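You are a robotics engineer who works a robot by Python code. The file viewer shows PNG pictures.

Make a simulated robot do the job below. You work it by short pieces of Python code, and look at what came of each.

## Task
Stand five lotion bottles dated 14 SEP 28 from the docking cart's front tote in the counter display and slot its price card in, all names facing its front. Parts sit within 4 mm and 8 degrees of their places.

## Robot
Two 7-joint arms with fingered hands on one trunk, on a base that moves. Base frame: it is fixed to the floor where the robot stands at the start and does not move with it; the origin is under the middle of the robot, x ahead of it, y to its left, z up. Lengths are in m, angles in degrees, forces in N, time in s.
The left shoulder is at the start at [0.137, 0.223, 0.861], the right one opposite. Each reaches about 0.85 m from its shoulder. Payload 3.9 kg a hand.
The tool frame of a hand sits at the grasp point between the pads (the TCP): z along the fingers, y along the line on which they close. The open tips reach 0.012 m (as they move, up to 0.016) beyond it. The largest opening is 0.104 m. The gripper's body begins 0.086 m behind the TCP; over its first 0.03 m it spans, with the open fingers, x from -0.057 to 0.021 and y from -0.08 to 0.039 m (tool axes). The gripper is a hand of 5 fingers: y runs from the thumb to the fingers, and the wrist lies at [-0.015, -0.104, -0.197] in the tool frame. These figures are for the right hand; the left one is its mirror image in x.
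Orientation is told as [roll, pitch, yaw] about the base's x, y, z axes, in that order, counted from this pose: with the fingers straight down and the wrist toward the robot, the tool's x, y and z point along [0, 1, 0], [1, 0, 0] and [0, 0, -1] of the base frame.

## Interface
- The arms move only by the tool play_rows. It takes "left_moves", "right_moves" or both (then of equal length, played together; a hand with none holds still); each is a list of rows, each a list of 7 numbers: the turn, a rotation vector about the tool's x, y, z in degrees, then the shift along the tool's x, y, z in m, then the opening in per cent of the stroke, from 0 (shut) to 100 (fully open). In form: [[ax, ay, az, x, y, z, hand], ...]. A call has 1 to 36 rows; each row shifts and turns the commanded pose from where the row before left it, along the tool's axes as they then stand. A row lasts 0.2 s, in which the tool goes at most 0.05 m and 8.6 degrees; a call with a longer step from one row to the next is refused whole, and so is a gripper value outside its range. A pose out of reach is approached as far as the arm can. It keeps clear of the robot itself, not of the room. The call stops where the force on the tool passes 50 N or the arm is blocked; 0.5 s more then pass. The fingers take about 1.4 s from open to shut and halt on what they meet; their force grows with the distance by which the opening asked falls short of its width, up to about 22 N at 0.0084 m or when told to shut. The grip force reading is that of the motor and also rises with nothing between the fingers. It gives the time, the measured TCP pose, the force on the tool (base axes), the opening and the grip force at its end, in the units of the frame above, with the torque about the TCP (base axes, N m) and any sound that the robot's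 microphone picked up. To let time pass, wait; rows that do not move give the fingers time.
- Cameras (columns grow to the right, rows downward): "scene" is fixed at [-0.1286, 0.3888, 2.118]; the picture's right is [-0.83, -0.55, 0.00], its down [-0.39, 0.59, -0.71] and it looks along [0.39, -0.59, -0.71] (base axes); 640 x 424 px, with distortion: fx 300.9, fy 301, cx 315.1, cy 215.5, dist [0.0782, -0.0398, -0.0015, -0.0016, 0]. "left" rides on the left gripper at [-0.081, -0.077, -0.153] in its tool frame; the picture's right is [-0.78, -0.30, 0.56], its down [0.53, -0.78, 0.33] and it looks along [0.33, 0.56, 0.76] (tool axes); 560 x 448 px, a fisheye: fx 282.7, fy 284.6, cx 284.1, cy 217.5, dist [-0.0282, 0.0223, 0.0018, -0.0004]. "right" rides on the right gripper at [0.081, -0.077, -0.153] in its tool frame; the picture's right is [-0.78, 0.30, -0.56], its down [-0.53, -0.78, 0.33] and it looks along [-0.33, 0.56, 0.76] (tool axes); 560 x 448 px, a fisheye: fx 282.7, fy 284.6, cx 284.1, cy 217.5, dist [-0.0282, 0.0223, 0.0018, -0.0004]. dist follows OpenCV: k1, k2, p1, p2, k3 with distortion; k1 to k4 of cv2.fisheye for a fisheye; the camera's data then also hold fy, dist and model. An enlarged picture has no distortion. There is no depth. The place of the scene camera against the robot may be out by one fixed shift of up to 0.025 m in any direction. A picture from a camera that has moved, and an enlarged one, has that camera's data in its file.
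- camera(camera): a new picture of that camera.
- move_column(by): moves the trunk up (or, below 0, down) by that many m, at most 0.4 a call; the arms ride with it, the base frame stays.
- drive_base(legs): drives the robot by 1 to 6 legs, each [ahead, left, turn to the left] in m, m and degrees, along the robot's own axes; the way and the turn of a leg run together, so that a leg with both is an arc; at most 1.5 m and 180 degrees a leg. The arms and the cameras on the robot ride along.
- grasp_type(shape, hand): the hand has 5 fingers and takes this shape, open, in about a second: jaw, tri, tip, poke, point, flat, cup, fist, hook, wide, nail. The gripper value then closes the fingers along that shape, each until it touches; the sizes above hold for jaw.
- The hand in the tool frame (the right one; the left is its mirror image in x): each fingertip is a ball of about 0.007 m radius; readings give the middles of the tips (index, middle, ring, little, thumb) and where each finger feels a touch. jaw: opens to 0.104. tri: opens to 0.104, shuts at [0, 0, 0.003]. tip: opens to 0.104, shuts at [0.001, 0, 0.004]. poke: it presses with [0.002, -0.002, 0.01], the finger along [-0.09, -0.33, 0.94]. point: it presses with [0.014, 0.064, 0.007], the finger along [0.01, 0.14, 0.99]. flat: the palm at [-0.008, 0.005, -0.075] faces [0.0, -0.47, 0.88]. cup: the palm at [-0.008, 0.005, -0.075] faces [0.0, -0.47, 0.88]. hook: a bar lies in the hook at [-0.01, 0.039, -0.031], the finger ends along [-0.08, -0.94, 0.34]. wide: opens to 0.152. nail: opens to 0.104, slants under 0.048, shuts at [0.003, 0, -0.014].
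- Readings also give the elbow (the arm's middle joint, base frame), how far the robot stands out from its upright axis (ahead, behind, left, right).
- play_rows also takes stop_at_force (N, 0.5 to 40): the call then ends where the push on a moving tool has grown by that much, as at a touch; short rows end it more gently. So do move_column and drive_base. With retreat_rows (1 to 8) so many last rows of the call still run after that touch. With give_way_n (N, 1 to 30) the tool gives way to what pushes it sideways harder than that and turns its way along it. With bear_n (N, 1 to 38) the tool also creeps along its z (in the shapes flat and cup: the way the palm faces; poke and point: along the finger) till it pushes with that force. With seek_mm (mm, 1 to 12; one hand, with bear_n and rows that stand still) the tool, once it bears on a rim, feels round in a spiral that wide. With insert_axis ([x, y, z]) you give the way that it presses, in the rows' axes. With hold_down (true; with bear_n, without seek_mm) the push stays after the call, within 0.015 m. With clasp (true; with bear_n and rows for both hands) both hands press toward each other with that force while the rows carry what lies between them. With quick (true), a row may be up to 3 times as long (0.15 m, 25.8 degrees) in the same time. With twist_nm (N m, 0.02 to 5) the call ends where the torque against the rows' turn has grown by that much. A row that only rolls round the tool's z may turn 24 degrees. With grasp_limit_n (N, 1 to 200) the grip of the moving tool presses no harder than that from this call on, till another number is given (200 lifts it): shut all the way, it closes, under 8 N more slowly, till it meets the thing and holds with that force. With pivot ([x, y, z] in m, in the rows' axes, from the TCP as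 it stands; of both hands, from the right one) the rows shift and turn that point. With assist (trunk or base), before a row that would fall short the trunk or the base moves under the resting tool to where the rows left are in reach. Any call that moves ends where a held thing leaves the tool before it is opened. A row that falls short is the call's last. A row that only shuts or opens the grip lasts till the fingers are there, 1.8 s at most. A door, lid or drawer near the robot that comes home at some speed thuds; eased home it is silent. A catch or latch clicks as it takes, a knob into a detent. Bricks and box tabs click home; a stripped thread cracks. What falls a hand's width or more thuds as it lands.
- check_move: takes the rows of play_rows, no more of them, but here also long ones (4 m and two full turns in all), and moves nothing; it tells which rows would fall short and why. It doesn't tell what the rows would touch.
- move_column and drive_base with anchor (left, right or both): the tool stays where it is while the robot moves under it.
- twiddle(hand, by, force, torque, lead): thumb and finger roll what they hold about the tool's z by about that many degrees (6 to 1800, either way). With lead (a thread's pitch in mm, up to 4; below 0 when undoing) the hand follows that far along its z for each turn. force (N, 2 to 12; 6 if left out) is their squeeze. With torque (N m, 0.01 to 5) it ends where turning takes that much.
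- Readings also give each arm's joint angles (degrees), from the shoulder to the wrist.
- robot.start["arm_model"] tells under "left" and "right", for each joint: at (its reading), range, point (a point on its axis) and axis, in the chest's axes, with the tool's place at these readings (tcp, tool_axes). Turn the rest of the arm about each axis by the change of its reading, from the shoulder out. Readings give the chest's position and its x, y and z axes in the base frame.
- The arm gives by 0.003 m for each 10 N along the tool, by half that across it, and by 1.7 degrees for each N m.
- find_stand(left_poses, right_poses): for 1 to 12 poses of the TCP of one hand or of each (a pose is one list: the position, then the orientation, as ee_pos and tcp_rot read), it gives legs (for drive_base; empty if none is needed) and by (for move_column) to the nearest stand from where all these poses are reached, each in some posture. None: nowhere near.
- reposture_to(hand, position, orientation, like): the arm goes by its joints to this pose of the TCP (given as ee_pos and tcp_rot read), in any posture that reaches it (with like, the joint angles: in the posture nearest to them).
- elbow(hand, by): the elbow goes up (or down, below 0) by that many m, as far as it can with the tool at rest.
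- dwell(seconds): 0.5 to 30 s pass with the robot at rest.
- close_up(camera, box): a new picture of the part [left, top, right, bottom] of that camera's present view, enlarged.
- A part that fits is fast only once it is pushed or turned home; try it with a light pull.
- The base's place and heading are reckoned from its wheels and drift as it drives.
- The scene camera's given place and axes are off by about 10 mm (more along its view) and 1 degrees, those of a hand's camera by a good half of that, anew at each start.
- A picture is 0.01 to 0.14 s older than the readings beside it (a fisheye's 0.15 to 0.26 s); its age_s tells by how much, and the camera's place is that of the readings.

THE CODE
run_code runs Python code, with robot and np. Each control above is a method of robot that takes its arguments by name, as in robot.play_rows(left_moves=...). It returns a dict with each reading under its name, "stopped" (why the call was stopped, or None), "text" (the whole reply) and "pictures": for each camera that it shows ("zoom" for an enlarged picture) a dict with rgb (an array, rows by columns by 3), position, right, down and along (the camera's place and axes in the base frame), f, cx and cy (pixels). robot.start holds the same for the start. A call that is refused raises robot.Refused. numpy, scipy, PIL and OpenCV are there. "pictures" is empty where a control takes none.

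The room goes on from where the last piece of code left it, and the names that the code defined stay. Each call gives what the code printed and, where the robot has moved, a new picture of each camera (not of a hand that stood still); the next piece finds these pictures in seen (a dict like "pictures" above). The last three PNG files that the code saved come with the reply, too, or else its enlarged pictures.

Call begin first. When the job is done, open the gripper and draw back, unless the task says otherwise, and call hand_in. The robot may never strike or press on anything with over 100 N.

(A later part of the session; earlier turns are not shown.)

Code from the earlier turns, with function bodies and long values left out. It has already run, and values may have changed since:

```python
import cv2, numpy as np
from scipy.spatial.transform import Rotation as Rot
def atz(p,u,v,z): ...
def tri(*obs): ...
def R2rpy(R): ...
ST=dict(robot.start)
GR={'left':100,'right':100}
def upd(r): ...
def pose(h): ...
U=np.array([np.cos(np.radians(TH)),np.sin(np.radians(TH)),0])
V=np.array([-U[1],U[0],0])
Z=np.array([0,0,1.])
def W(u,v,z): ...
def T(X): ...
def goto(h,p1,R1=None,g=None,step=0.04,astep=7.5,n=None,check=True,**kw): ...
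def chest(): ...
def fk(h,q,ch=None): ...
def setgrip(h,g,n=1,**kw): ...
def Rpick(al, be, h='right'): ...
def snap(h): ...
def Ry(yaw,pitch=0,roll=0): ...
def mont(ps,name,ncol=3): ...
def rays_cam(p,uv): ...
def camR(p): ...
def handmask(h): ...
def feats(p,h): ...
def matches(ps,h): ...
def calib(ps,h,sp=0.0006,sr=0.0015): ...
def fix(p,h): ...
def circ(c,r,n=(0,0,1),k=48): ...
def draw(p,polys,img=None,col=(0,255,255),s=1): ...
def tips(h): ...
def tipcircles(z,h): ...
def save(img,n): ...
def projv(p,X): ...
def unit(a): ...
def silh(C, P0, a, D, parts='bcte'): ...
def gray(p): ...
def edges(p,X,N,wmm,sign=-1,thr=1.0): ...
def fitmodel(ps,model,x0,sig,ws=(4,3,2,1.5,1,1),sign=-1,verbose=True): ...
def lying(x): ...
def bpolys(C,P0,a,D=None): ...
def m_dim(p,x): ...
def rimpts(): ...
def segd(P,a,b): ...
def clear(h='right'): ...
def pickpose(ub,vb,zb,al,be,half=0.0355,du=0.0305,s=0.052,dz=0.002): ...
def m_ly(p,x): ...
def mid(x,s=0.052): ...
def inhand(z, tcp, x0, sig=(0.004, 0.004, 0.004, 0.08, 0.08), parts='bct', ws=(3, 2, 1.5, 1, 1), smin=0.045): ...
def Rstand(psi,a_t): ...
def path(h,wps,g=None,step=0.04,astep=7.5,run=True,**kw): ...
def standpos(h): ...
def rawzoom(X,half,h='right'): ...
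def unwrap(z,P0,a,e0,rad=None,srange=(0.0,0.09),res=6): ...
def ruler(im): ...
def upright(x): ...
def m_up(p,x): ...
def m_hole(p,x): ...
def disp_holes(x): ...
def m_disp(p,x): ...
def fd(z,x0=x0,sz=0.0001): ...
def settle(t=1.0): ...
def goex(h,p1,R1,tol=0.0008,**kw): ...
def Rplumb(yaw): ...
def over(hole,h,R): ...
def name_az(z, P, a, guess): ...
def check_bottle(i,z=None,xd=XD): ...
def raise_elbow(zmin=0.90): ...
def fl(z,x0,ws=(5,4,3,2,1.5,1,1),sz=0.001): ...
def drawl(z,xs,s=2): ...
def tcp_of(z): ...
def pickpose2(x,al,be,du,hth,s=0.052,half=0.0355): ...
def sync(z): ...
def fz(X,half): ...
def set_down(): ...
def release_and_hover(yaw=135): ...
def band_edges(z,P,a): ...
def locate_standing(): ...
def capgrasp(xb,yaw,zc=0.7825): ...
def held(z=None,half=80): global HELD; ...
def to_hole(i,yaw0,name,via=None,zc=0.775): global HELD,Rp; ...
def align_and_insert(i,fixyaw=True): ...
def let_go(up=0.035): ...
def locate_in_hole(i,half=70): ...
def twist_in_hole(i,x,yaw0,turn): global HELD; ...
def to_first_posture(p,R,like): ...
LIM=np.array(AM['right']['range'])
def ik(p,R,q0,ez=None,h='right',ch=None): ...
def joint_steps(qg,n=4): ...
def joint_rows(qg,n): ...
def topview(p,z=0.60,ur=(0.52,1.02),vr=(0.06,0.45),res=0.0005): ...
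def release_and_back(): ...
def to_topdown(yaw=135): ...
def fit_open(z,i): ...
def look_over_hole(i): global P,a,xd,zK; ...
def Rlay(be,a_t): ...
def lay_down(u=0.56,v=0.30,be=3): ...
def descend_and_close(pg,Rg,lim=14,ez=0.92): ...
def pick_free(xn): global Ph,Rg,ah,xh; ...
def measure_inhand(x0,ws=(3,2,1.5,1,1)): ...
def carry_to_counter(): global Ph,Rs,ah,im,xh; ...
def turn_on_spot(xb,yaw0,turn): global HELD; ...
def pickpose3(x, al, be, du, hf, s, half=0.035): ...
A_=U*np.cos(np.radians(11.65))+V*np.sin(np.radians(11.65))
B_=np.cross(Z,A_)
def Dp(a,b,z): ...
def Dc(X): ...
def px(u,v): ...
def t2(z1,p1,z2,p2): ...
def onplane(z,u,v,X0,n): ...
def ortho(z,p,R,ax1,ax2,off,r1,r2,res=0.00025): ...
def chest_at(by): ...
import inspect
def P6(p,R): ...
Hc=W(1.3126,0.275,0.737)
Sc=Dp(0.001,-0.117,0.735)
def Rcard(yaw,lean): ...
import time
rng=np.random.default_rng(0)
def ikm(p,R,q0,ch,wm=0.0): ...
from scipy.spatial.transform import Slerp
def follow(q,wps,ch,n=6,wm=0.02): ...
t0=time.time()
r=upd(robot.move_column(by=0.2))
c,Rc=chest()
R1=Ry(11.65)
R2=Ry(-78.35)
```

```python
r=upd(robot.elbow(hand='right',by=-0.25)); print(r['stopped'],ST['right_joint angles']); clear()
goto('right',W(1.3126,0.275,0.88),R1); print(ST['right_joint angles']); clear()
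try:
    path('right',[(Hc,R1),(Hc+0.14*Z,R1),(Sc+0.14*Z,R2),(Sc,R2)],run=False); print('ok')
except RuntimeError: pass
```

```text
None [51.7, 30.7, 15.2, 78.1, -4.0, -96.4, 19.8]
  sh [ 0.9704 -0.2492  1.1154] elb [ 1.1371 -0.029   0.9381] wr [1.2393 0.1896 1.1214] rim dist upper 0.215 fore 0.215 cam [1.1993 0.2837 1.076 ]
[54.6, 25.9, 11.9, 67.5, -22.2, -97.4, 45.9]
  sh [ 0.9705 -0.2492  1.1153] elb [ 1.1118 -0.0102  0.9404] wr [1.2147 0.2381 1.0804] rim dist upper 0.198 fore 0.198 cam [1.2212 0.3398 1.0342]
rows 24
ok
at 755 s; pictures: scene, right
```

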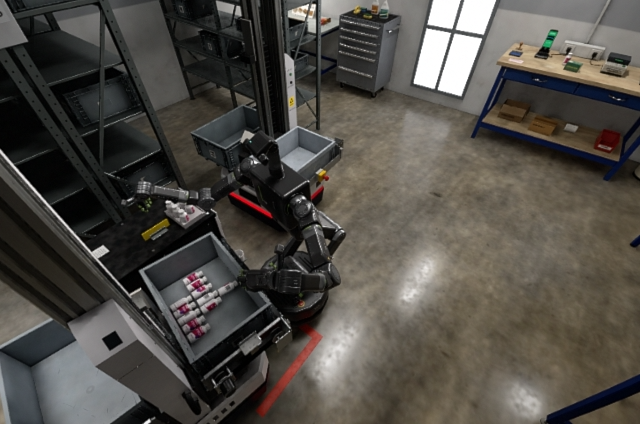

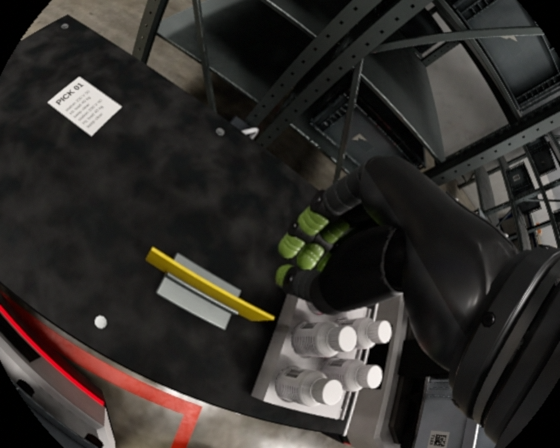

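```python
settle(1.0)
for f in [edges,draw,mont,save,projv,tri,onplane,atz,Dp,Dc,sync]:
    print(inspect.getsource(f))
zc1=fz(W(1.3126,0.275,0.72),0.11)
save(zc1['rgb'],'z1.png') if 'name' in inspect.signature(save).parameters else None
print(zc1['rgb'].shape)
```

```text
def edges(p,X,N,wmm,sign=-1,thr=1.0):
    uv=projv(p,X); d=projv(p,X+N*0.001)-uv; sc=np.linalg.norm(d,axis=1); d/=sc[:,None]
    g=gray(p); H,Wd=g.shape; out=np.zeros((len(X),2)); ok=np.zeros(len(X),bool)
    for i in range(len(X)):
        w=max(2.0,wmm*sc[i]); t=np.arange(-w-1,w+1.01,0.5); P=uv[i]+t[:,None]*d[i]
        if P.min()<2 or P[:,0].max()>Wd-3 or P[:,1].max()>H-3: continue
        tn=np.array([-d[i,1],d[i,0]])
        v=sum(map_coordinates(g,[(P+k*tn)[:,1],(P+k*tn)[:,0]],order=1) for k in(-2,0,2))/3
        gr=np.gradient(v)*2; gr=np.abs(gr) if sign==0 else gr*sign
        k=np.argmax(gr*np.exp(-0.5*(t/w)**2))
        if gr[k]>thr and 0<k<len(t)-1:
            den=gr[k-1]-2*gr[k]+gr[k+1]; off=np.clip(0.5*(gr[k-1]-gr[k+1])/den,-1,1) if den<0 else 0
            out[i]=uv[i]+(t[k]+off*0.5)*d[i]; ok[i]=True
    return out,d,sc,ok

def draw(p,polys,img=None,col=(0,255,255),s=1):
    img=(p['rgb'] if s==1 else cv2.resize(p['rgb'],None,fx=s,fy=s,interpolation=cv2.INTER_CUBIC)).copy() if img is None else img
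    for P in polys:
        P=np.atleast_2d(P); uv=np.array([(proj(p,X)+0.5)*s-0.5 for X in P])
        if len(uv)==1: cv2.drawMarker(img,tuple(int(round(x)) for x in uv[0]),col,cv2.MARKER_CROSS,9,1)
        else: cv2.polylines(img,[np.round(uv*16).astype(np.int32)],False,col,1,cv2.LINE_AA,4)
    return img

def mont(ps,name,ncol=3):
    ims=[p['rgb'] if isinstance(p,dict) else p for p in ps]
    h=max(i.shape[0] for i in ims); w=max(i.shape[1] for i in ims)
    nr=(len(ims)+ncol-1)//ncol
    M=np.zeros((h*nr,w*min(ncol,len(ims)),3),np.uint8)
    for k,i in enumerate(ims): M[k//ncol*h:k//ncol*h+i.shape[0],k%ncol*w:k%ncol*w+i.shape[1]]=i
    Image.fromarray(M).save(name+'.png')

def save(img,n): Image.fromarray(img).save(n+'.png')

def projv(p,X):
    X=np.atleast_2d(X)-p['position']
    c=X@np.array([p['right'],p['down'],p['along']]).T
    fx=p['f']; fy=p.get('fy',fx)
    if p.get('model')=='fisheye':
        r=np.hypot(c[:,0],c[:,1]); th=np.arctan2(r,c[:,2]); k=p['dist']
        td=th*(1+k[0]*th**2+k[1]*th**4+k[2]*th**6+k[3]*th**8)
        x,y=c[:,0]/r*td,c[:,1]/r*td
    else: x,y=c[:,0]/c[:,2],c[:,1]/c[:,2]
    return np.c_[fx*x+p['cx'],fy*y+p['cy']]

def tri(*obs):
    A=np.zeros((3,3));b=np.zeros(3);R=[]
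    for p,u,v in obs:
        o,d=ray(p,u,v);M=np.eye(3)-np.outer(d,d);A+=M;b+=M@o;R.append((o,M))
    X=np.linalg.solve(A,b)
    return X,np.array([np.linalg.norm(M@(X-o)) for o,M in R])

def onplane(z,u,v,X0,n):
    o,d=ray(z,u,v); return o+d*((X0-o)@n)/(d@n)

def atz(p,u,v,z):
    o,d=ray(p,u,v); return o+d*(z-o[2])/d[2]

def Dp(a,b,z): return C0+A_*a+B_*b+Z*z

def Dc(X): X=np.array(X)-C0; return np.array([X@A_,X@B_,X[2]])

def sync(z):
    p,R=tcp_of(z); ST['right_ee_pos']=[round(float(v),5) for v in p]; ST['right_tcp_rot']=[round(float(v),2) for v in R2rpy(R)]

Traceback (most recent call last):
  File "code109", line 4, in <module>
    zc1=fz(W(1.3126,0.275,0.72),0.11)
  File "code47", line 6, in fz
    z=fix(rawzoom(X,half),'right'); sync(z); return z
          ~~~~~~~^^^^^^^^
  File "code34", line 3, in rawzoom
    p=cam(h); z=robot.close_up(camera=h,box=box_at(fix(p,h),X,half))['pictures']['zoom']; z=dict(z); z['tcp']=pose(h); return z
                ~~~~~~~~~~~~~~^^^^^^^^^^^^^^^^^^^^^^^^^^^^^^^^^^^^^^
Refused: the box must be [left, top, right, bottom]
at 756 s; pictures: scene
```

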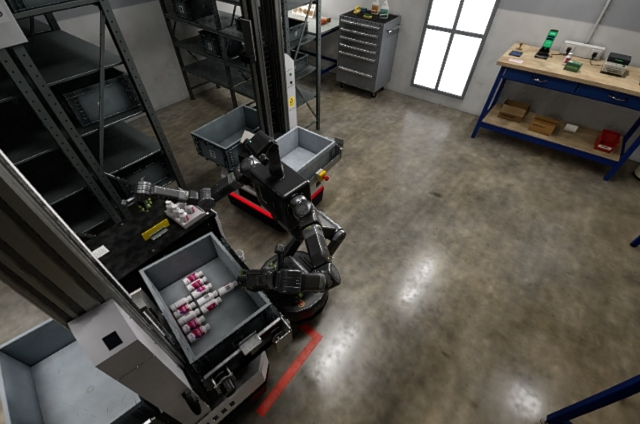

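```python
settle(0.5)
zc1=fz(W(1.3126,0.275,0.72),80)
def cardbox(c,yaw,L=0.160,H=0.055,t=0.003):
    # c = centre of top edge ; yaw = azimuth of long axis rel. U
    e=np.cos(np.radians(yaw))*U+np.sin(np.radians(yaw))*V; n=np.cross(e,Z)
    top=[c+e*L/2*s+n*t/2*k for s,k in[(1,1),(1,-1),(-1,-1),(-1,1),(1,1)]]
    out=[np.array(top)]
    for P in top[:4]: out.append(np.array([P,P-Z*H]))
    return out
save(draw(zc1,cardbox(W(1.3126,0.275,0.745),101.65),s=2),'z1'); print(zc1['rgb'].shape)
```

```text
(560, 560, 3)
at 757 s; pictures: scene, z1.png
```

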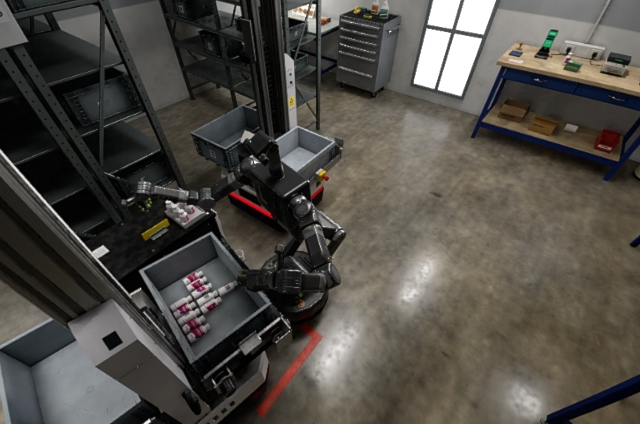

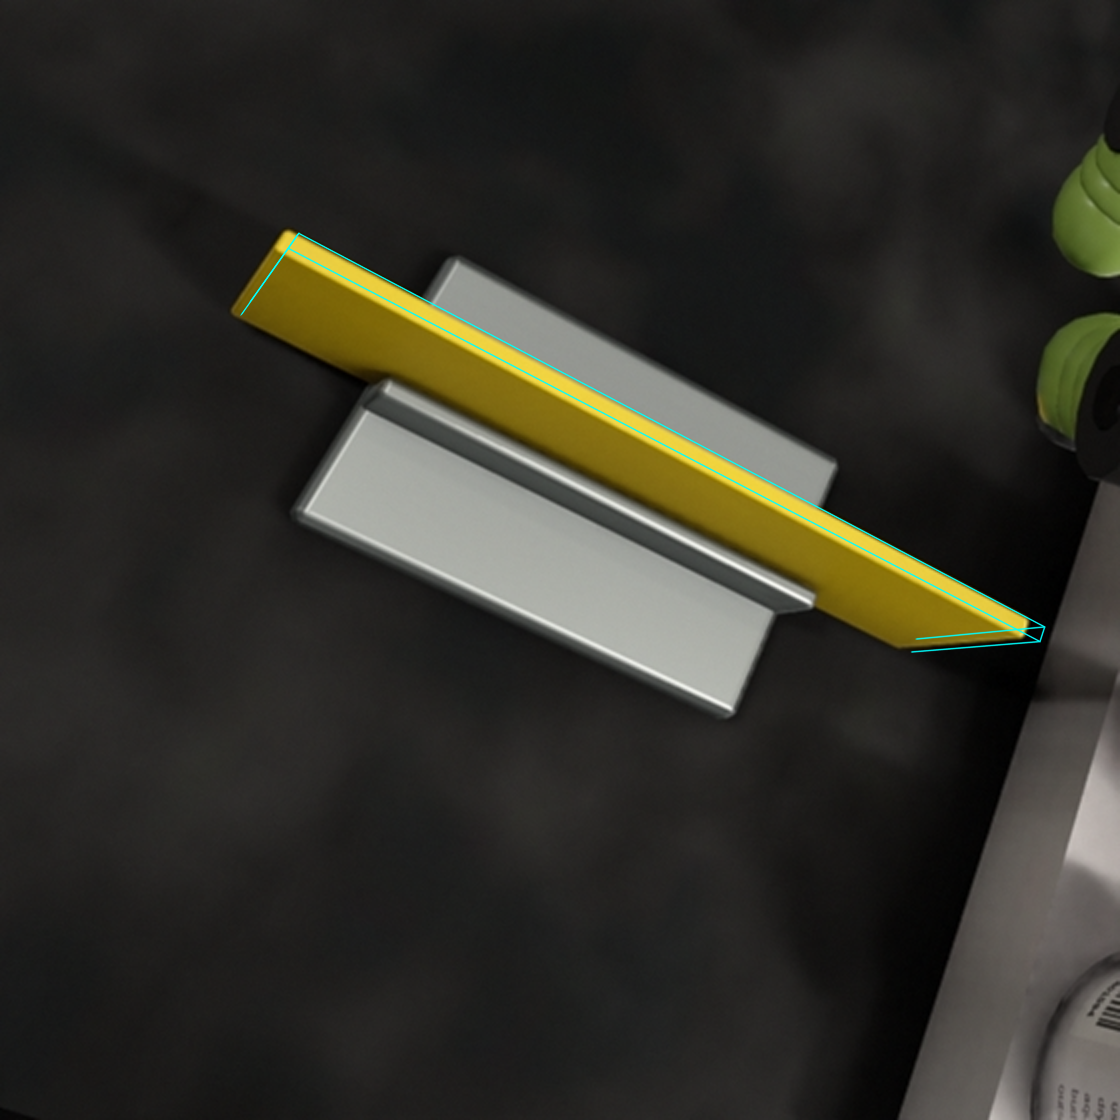

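```python
path('right',[(Dp(0,0.0,0.89),Ry(-33)),(Dp(0.001,-0.117,0.88),R2)],step=0.03,astep=6); print(ST['right_joint angles']); clear()
settle(1.0); print(Dc(pose('right')[0]),ST['right_tcp_rot'],R2rpy(R2))
zs1=fz(Dp(0.001,-0.117,0.70),80)
def slotbox(a0=-0.081,a1=0.0825,b0=-0.1194,b1=-0.115,z=0.703):
    return [np.array([Dp(a0,b0,z),Dp(a1,b0,z),Dp(a1,b1,z),Dp(a0,b1,z),Dp(a0,b0,z)])]
save(draw(zs1,slotbox(),s=2),'z1')
```

```text
rows 16
[64.7, 14.6, 62.2, 78.7, -90.3, -110.4, 77.0]
  sh [ 0.9717 -0.25    1.1153] elb [1.0648 0.0268 0.9657] wr [1.3331 0.1118 1.0781] rim dist upper 0.195 fore 0.195 cam [1.4325 0.108  1.0321]
[ 0.0021 -0.1157  0.8791] [0.2, -0.1, -94.6] [  0.     0.   -94.95]
at 762 s; pictures: scene, right, z1.png
```

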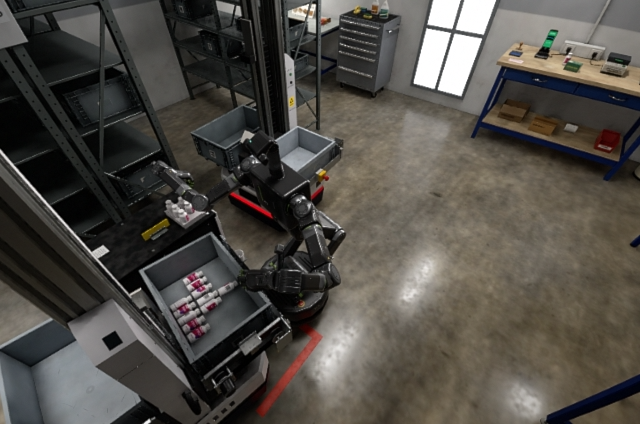

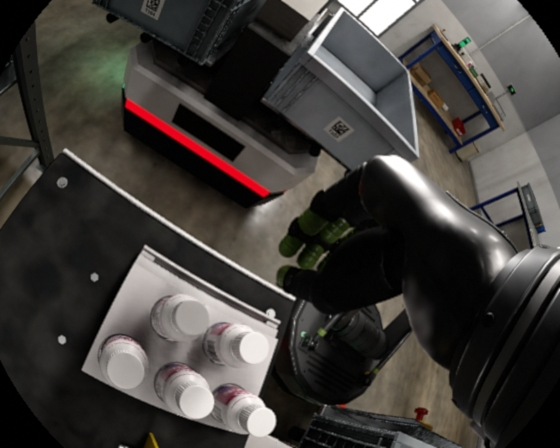

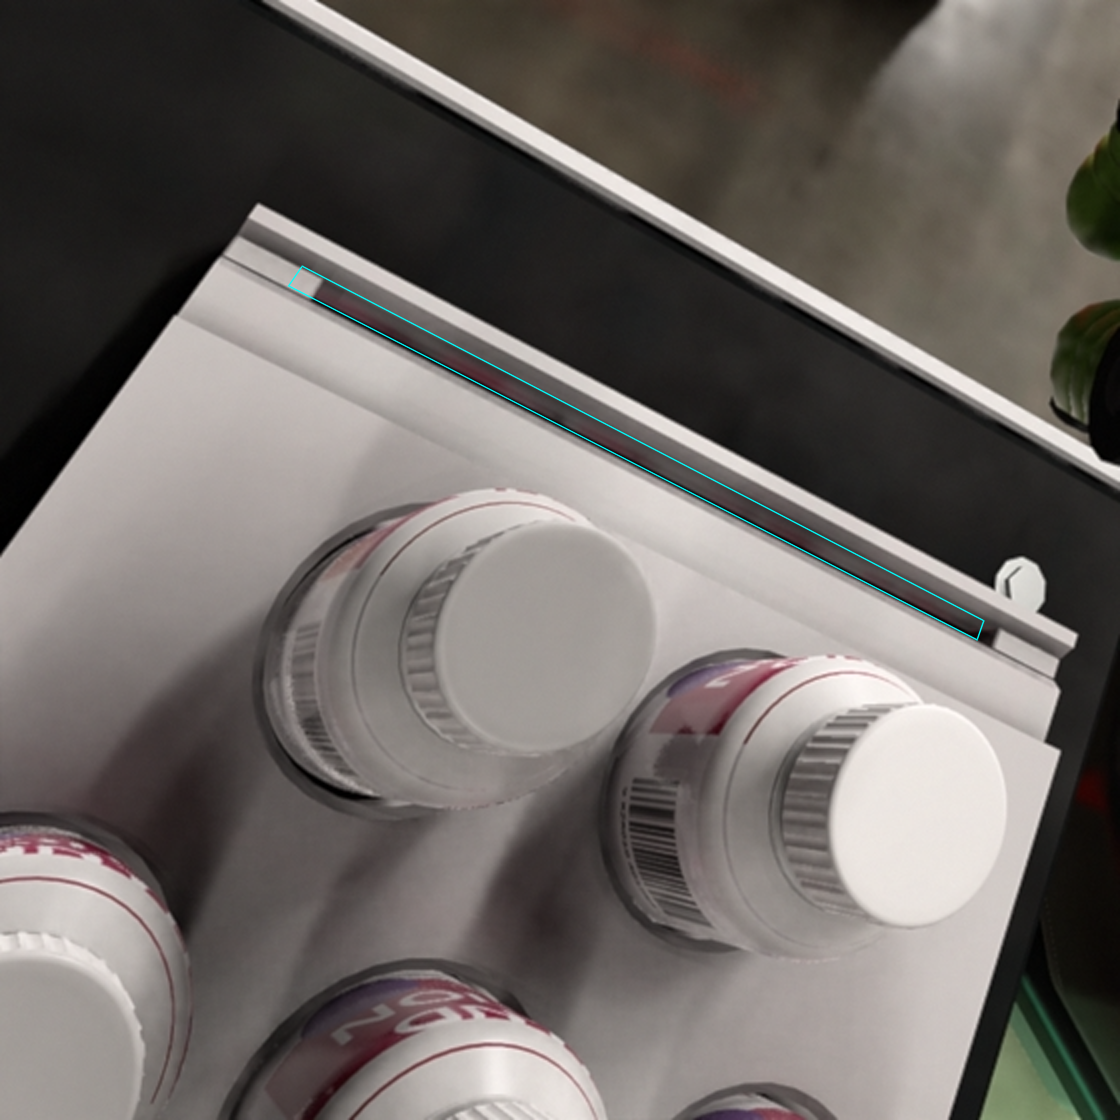

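```python
upd(robot.grasp_type(shape='tri',hand='right')); GR['right']=100
setgrip('right',6); print(ST['right_fingertips'],ST['right_grip_width'])
goto('right',Dp(0.001,-0.117,0.83),R2,step=0.02); settle(1.0); print(ST['right_joint angles'],Dc(pose('right')[0])); clear()
zs2=fz(Dp(0.001,-0.117,0.70),95); zs2r=fz(Dp(0.08,-0.117,0.70),30); zs2l=fz(Dp(-0.08,-0.117,0.70),30)
mont([draw(z,slotbox()) for z in(zs2,zs2r,zs2l)],'z1')
```

```text
[[0.0086, 0.0077, 0.0027], [-0.0102, 0.0089, 0.0028], [-0.025, -0.0068, -0.0557], [-0.0359, -0.0086, -0.0628], [0.0009, -0.0087, 0.0014]] 0.0091
[65.4, 11.6, 71.8, 77.2, -92.8, -102.0, 81.6] [ 0.0007 -0.1188  0.8297]
  sh [ 0.9716 -0.2501  1.1156] elb [1.0494 0.0307 0.9644] wr [1.3353 0.1079 1.029 ] rim dist upper 0.190 fore 0.190 cam [1.4336 0.1032 0.9828]
at 767 s; pictures: scene, right, z1.png
```

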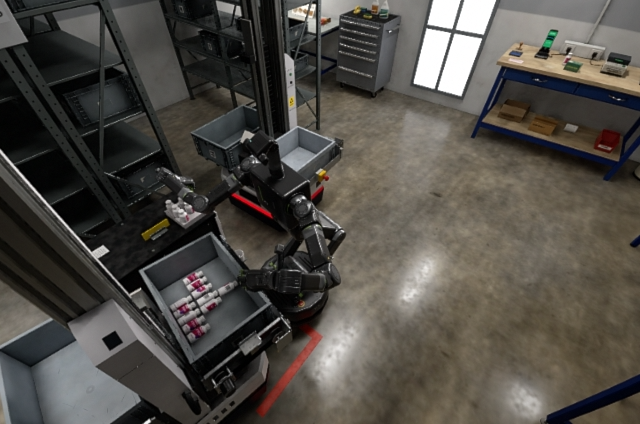

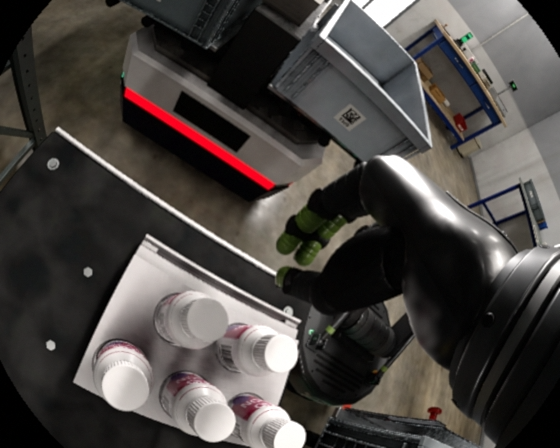

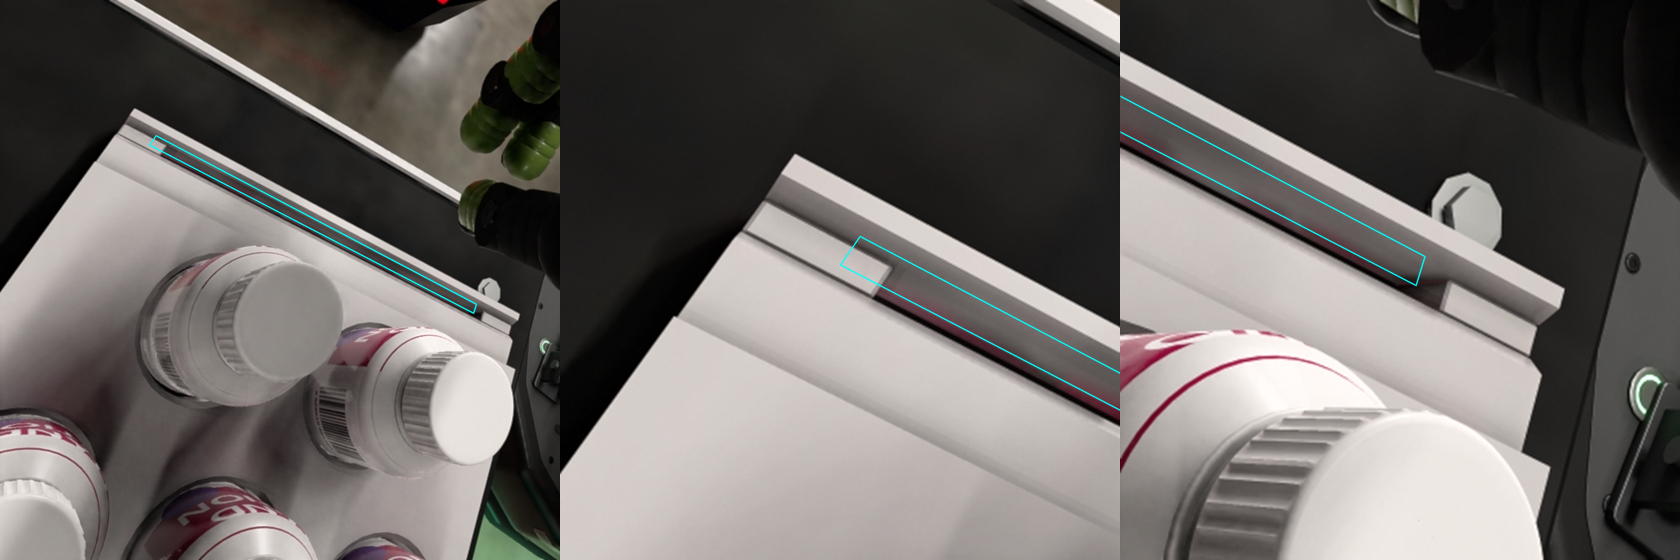

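```python
for nm,z,uv in [('Rf',zs2r,(332,266)),('Rr',zs2r,(313,296)),('Lf',zs2l,(327,282)),('Lr',zs2l,(319,309))]:
    print(nm,Dc(atz(z,*uv,0.703)))
goto('right',Dp(-0.003,-0.117,0.785),R2,step=0.015,stop_at_force=4); settle(1.0); print(ST['right_joint angles'],Dc(pose('right')[0])); clear()
zs3=fz(Dp(0.001,-0.117,0.70),105); zs3r=fz(Dp(0.078,-0.117,0.70),30); zs3l=fz(Dp(-0.085,-0.117,0.70),30)
mont([draw(z,slotbox(-0.086,0.0775)) for z in(zs3,zs3r,zs3l)],'z1')
```

```text
Rf [ 0.0771 -0.1179  0.703 ]
Rr [ 0.077  -0.1134  0.703 ]
Lf [-0.086  -0.1175  0.703 ]
Lr [-0.086  -0.1135  0.703 ]
[61.9, 10.3, 74.3, 74.5, -89.7, -99.4, 86.6] [-0.004  -0.1145  0.7849]
  sh [ 0.9716 -0.2501  1.1156] elb [1.0427 0.0218 0.9461] wr [1.3294 0.1123 0.9842] rim dist upper 0.173 fore 0.173 cam [1.4275 0.1072 0.9379]
at 771 s; pictures: scene, right, z1.png
```

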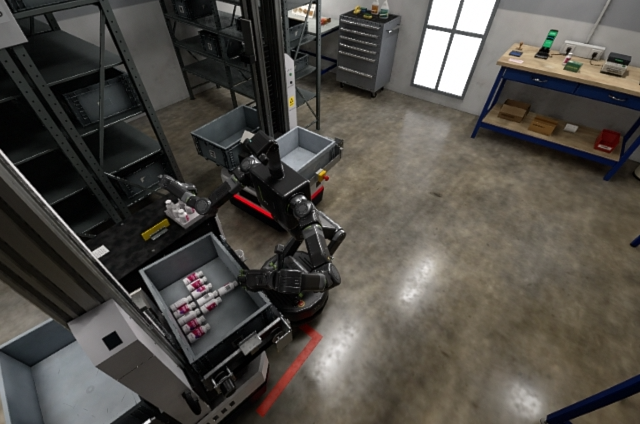

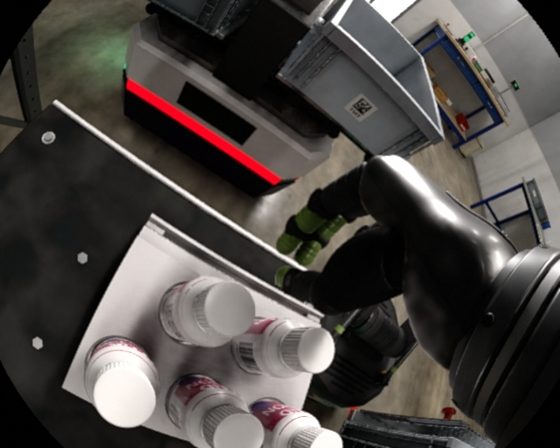

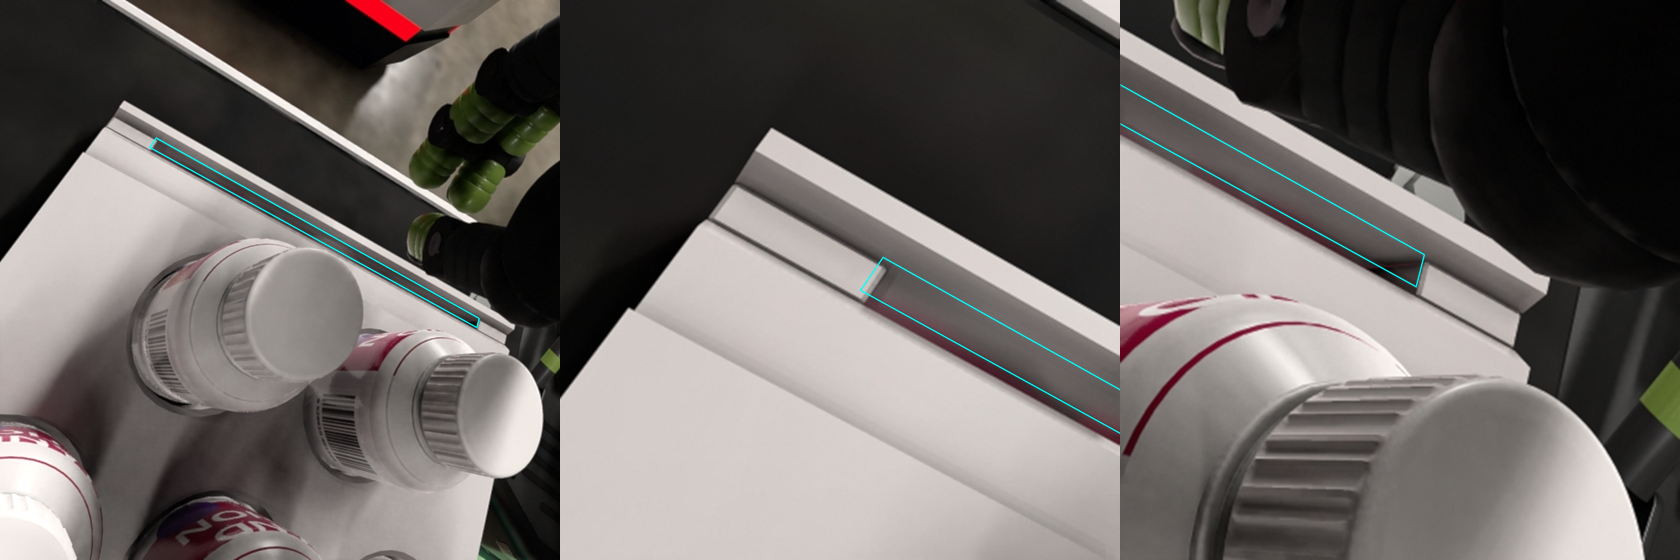

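```python
for nm,z,uv in [('Rf',zs3r,(327,269)),('Rr',zs3r,(305,302)),('Lf',zs3l,(308,265)),('Lr',zs3l,(300,295))]:
    print(nm,Dc(atz(z,*uv,0.703)))
print('tri Lf',[ (Dc(x[0]),x[1]) for x in [tri((zs3l,308,265),(zs2l,327,282),(zs1,499,315))]])
goto('right',Dp(-0.003,-0.117,0.875),R2,step=0.025)
path('right',[(Dp(0,0.0,0.88),Ry(-33)),(W(1.312,0.2775,0.87),R1),(W(1.312,0.2775,0.80),R1)],g=30,step=0.03,astep=6); print(ST['right_joint angles']); clear()
settle(1.0)
zc2=fz(W(1.312,0.2775,0.725),110)
save(draw(zc2,cardbox(W(1.312,0.2775,0.745),101.65),s=2),'z1'); print(T(pose('right')[0]),ST['right_fingertips'])
```

```text
Rf [ 0.0764 -0.1185  0.703 ]
Rr [ 0.0764 -0.1141  0.703 ]
Lf [-0.0871 -0.1184  0.703 ]
Lr [-0.087  -0.1142  0.703 ]
tri Lf [(array([-0.0828, -0.1165,  0.7086]), array([0.0004, 0.0006, 0.0009]))]
rows 19
[65.5, 0.5, 61.4, 63.7, -67.3, -65.9, 28.3]
  sh [ 0.9693 -0.2497  1.1149] elb [0.9829 0.0402 0.9618] wr [1.2097 0.2381 0.9973] rim dist upper 0.184 fore 0.184 cam [1.2173 0.3401 0.9511]
[1.3106 0.2768 0.7979] [[0.0076, 0.0233, 0.0032], [-0.0092, 0.0233, 0.0043], [-0.0251, -0.0068, -0.0543], [-0.0361, -0.0073, -0.0618], [-0.0006, -0.023, 0.0031]]
at 777 s; pictures: scene, right, z1.png
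```

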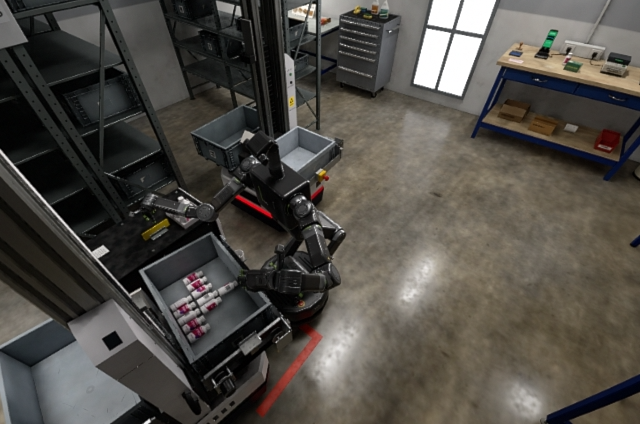

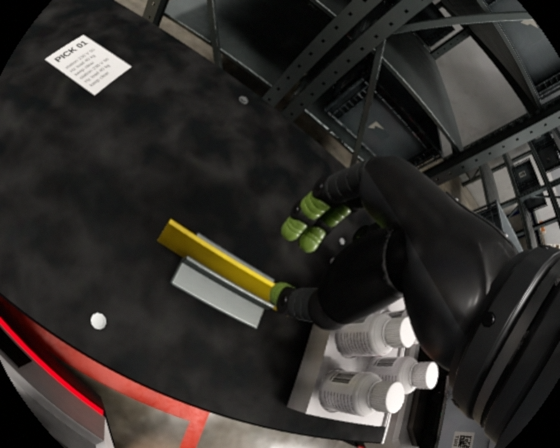

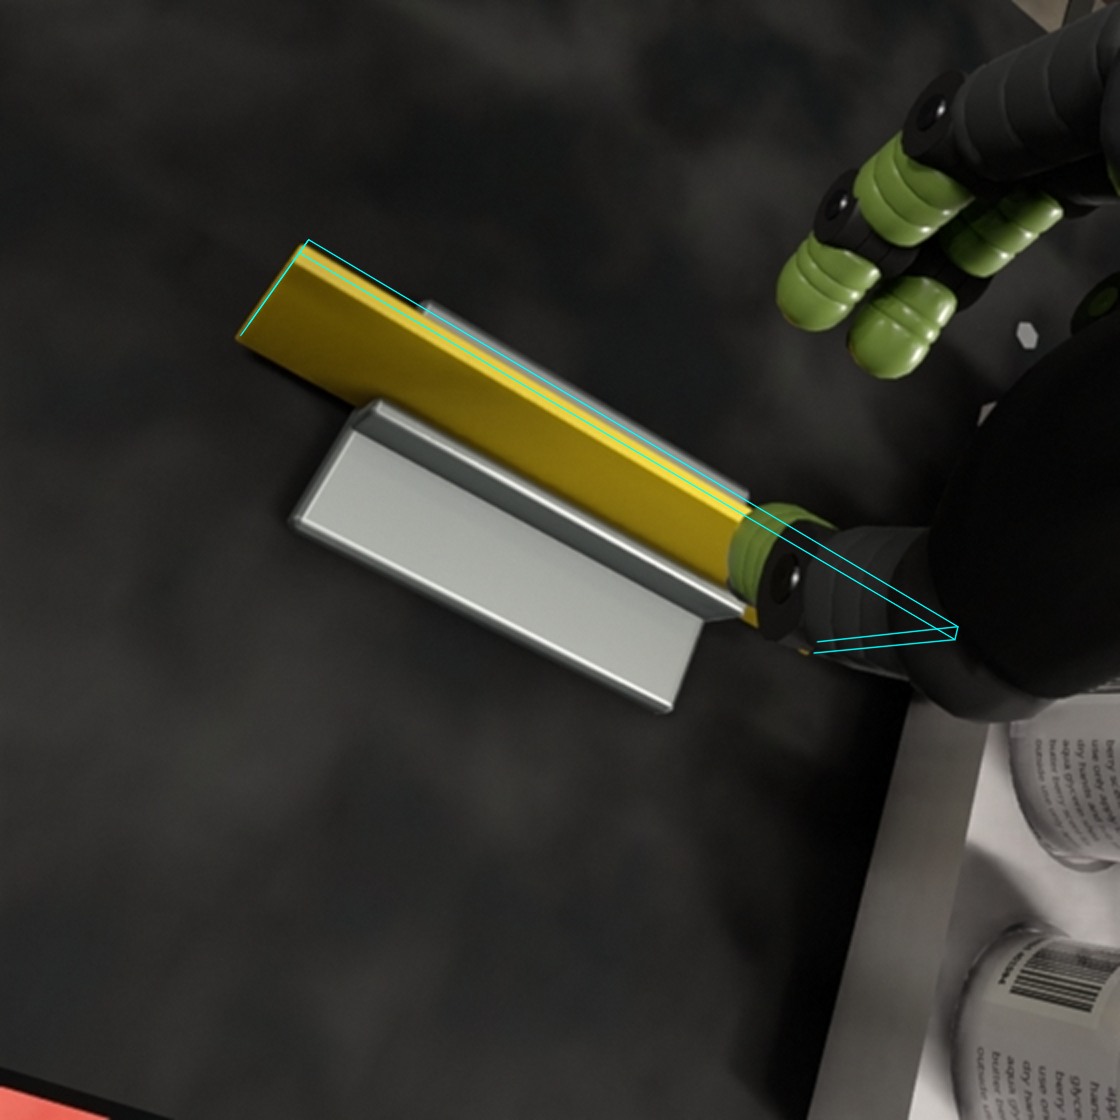

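```python
def precise(p,R,n=3,tol=0.0005,**kw):
    for i in range(n):
        goto('right',p,R,step=0.012,astep=4,**kw); settle(0.7)
        pp,RR=pose('right'); e=np.array(p)-pp; ang=np.degrees(Rot.from_matrix(R@RR.T).magnitude())
        print('  err mm',np.round(np.array([e@A_,e@B_,e[2]])*1000,1),'deg %.2f'%ang,ST['right_mean force'])
        if np.linalg.norm(e)<tol and ang<0.4: break
print(tri((zc1,287/2,231/2),(zc2,302/2,245/2)),T(tri((zc1,287/2,231/2),(zc2,302/2,245/2))[0]))
print(T(tri((zc1,232/2,313/2),(zc2,236/2,337/2))[0]))
for z in (0.745,0.742):
    a=atz(zc1,283/2,238/2,z); b=atz(zc1,1026/2,628/2,z); c=atz(zc2,298/2,251/2,z); d=atz(zc2,747/2,516/2,z)
    print(z,T(a),T(b),T(c),T(d),np.linalg.norm(a-b))
precise(W(1.311,0.278,0.752),R1,n=2,stop_at_force=3)
zc3=fz(W(1.311,0.278,0.725),125)
save(draw(zc3,cardbox(W(1.311,0.278,0.745),101.65),s=2),'z1'); print(T(pose('right')[0]),ST['right_joint angles']); clear()
```

```text
(array([ 1.3467, -0.0299,  0.7372]), array([0.0006, 0.0006])) [1.2991 0.3561 0.7372]
[1.2952 0.3552 0.6852]
0.745 [1.2957 0.3546 0.745 ] [1.3275 0.2002 0.745 ] [1.2944 0.3557 0.745 ] [1.3149 0.2565 0.745 ] 0.1576748120183065
0.742 [1.2965 0.3548 0.742 ] [1.3287 0.1987 0.742 ] [1.2956 0.3559 0.742 ] [1.3164 0.2552 0.742 ] 0.15933772249434747
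  err mm [ 0.4  0.3 -0.4] deg 0.21 [-0.02, 0.1, 0.09]
  err mm [-1.2 -0.4 -0.1] deg 0.21 [-0.18, 0.08, 0.01]
[1.3136 0.2783 0.751 ] [62.2, 2.3, 62.2, 58.0, -66.5, -61.7, 33.7]
  sh [ 0.9694 -0.2498  1.1149] elb [0.9937 0.0302 0.9456] wr [1.2131 0.2393 0.9508] rim dist upper 0.169 fore 0.168 cam [1.2226 0.3421 0.9044]
at 782 s; pictures: scene, right, z1.png
```

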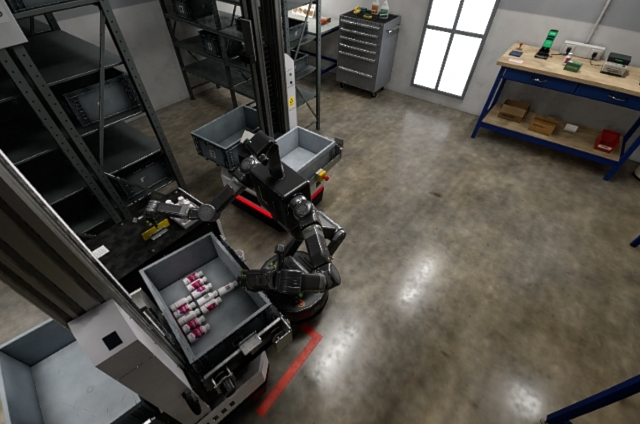

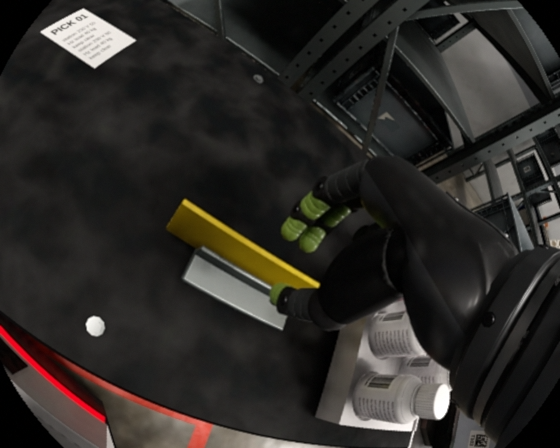

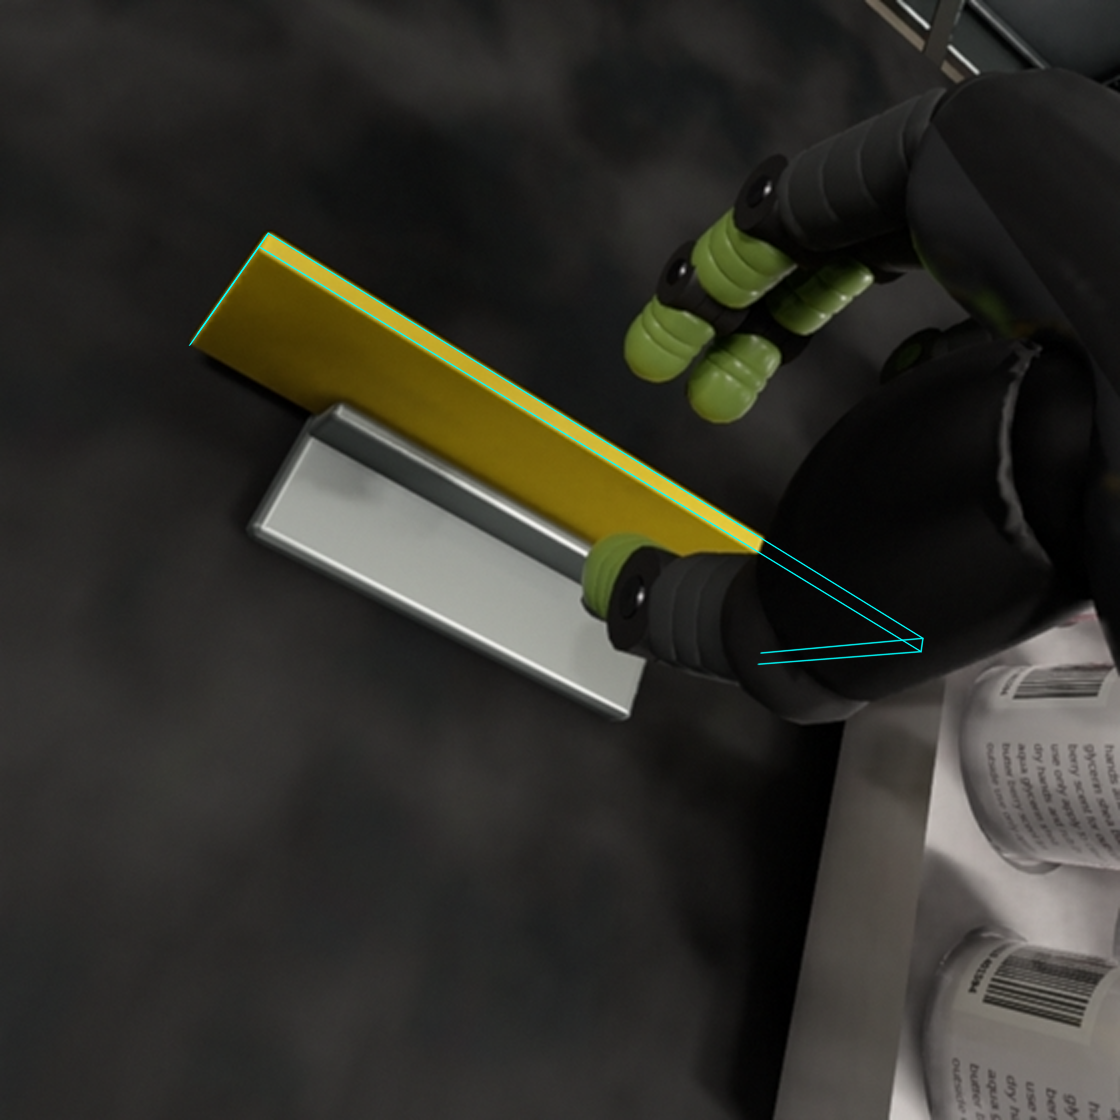

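```python
def where():
    z=fz(pose('right')[0],60); return pose('right')
def precise(p,R,n=3,tol=0.0006,**kw):
    for i in range(n):
        r=goto('right',p,R,step=0.012,astep=4,**kw); settle(0.7)
        pp,RR=where(); e=np.array(p)-pp; ang=np.degrees(Rot.from_matrix(R@RR.T).magnitude())
        print('  err mm',np.round(np.array([e@A_,e@B_,e[2]])*1000,1),'deg %.2f'%ang,ST['right_mean force'])
        if r['stopped'] or (np.linalg.norm(e)<tol and ang<0.4): break
precise(W(1.3128,0.2778,0.7325),R1,n=3,stop_at_force=3)
setgrip('right',12); settle(0.5); print(ST['right_fingertips'],ST['right_mean force'])
zc4=fz(W(1.3125,0.2778,0.725),130)
save(draw(zc4,cardbox(W(1.3125,0.2778,0.741),101.65),s=2),'z1'); print(T(pose('right')[0]))
```

```text
err mm [-0.4 -0.7 -1.3] deg 0.27 [-0.09, -0.03, 0.06]
  err mm [1.7 2.2 1.9] deg 0.27 [0.21, 0.06, -0.01]
  err mm [-1.5 -0.9 -0.4] deg 0.19 [0.11, 0.19, -0.37]
[[0.0087, 0.0135, 0.0035], [-0.0091, 0.0124, 0.0047], [-0.025, -0.0065, -0.0562], [-0.0361, -0.0073, -0.0618], [-0.0001, -0.0148, 0.003]] [-0.46, 0.04, -0.27]
[1.314  0.279  0.7328]
at 788 s; pictures: scene, right, z1.png
```

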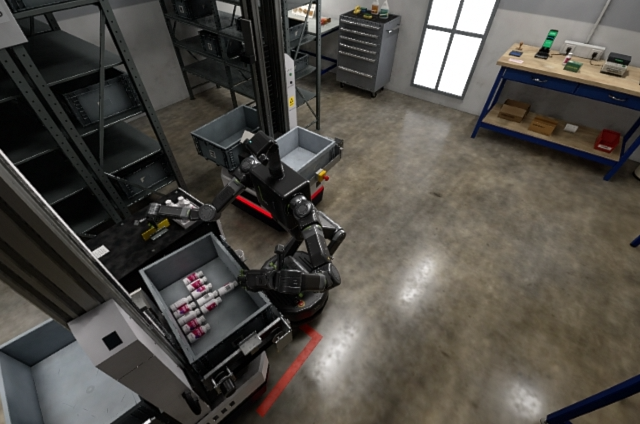

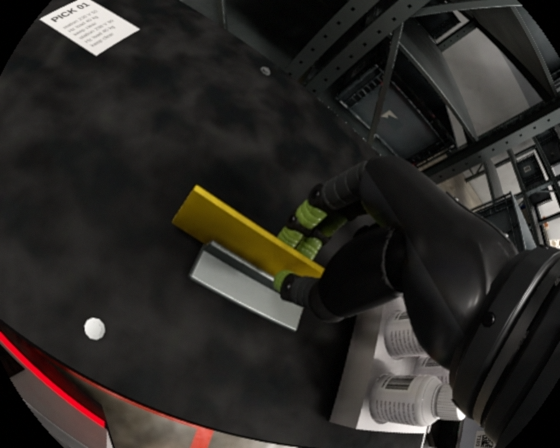

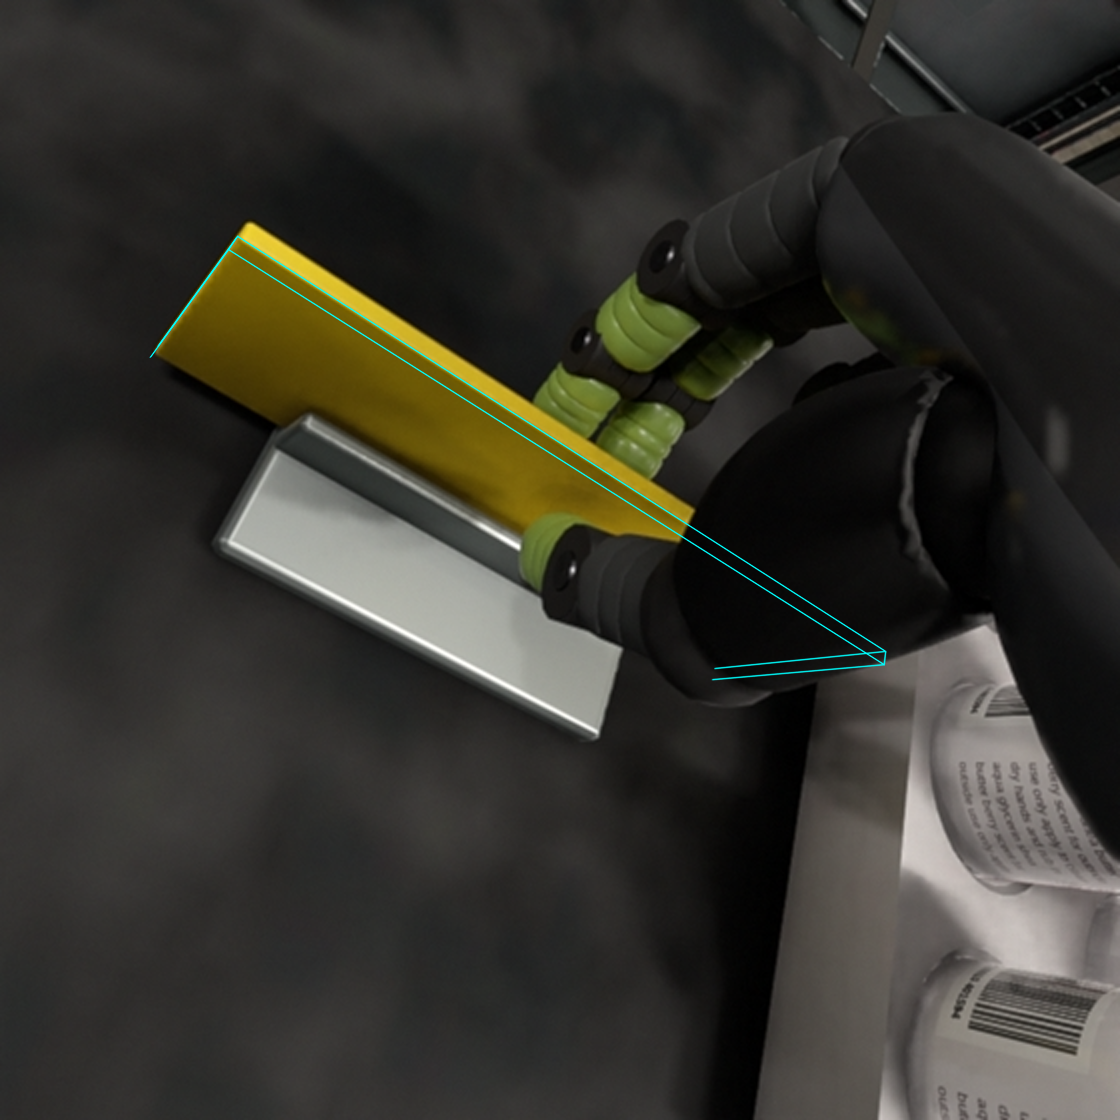

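```python
r=setgrip('right',0,grasp_limit_n=15); r=settle(0.7)
print('\n'.join(l for l in r['text'].split('\n') if l.startswith('right') or not l.startswith('left')))
zc5=fz(W(1.3125,0.2778,0.725),130)
save(draw(zc5,cardbox(W(1.3125,0.2778,0.741),101.65),s=2),'z1'); print(T(pose('right')[0]))
```

```text
t: 790.2
right_ee_pos: [1.3372, -0.1074, 0.7322]
right_tcp_rot: [-0.2, -0.1, -5.0]
right_contact_force: [0.1, 0.0, 0.7]
right_mean force: [0.27, -0.03, 0.22]
right_ft_torque: [-0.02, -0.01, -0.01]
right_grip_width: 0.0002
right_gripper_force: 15.5
right_shape: tri
right_fingertips: [[0.0089, 0.0063, 0.004], [-0.0067, 0.0064, 0.0034], [-0.0247, -0.0063, -0.065], [-0.0366, -0.005, -0.0699], [-0.001, -0.0083, 0.0042]]
right_touch: [[0.0094, 0.0013, 0.0025], [-0.0071, 0.0014, 0.0035], -, -, [-0.0003, -0.0029, 0.0027]]
right_joint angles: [60.8, 3.0, 62.0, 55.1, -66.7, -59.7, 36.6]
right_elbow: [0.9667, -0.2591, 0.939]
trunk travel left (down, up): [-0.234, 0.157]
robot x, y, heading: [0.6374, -0.4917, 74.8]
stands out: [0.586, 0.401, 0.609, 0.625]
chest position: [0.633, -0.493, 1.1185]
chest axes: [[0.2615, 0.9608, -0.0917], [-0.9649, 0.2625, -0.0008], [0.0233, 0.0887, 0.9958]]
[1.314  0.279  0.7328]
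at 790 s; pictures: scene, right, z1.png
```

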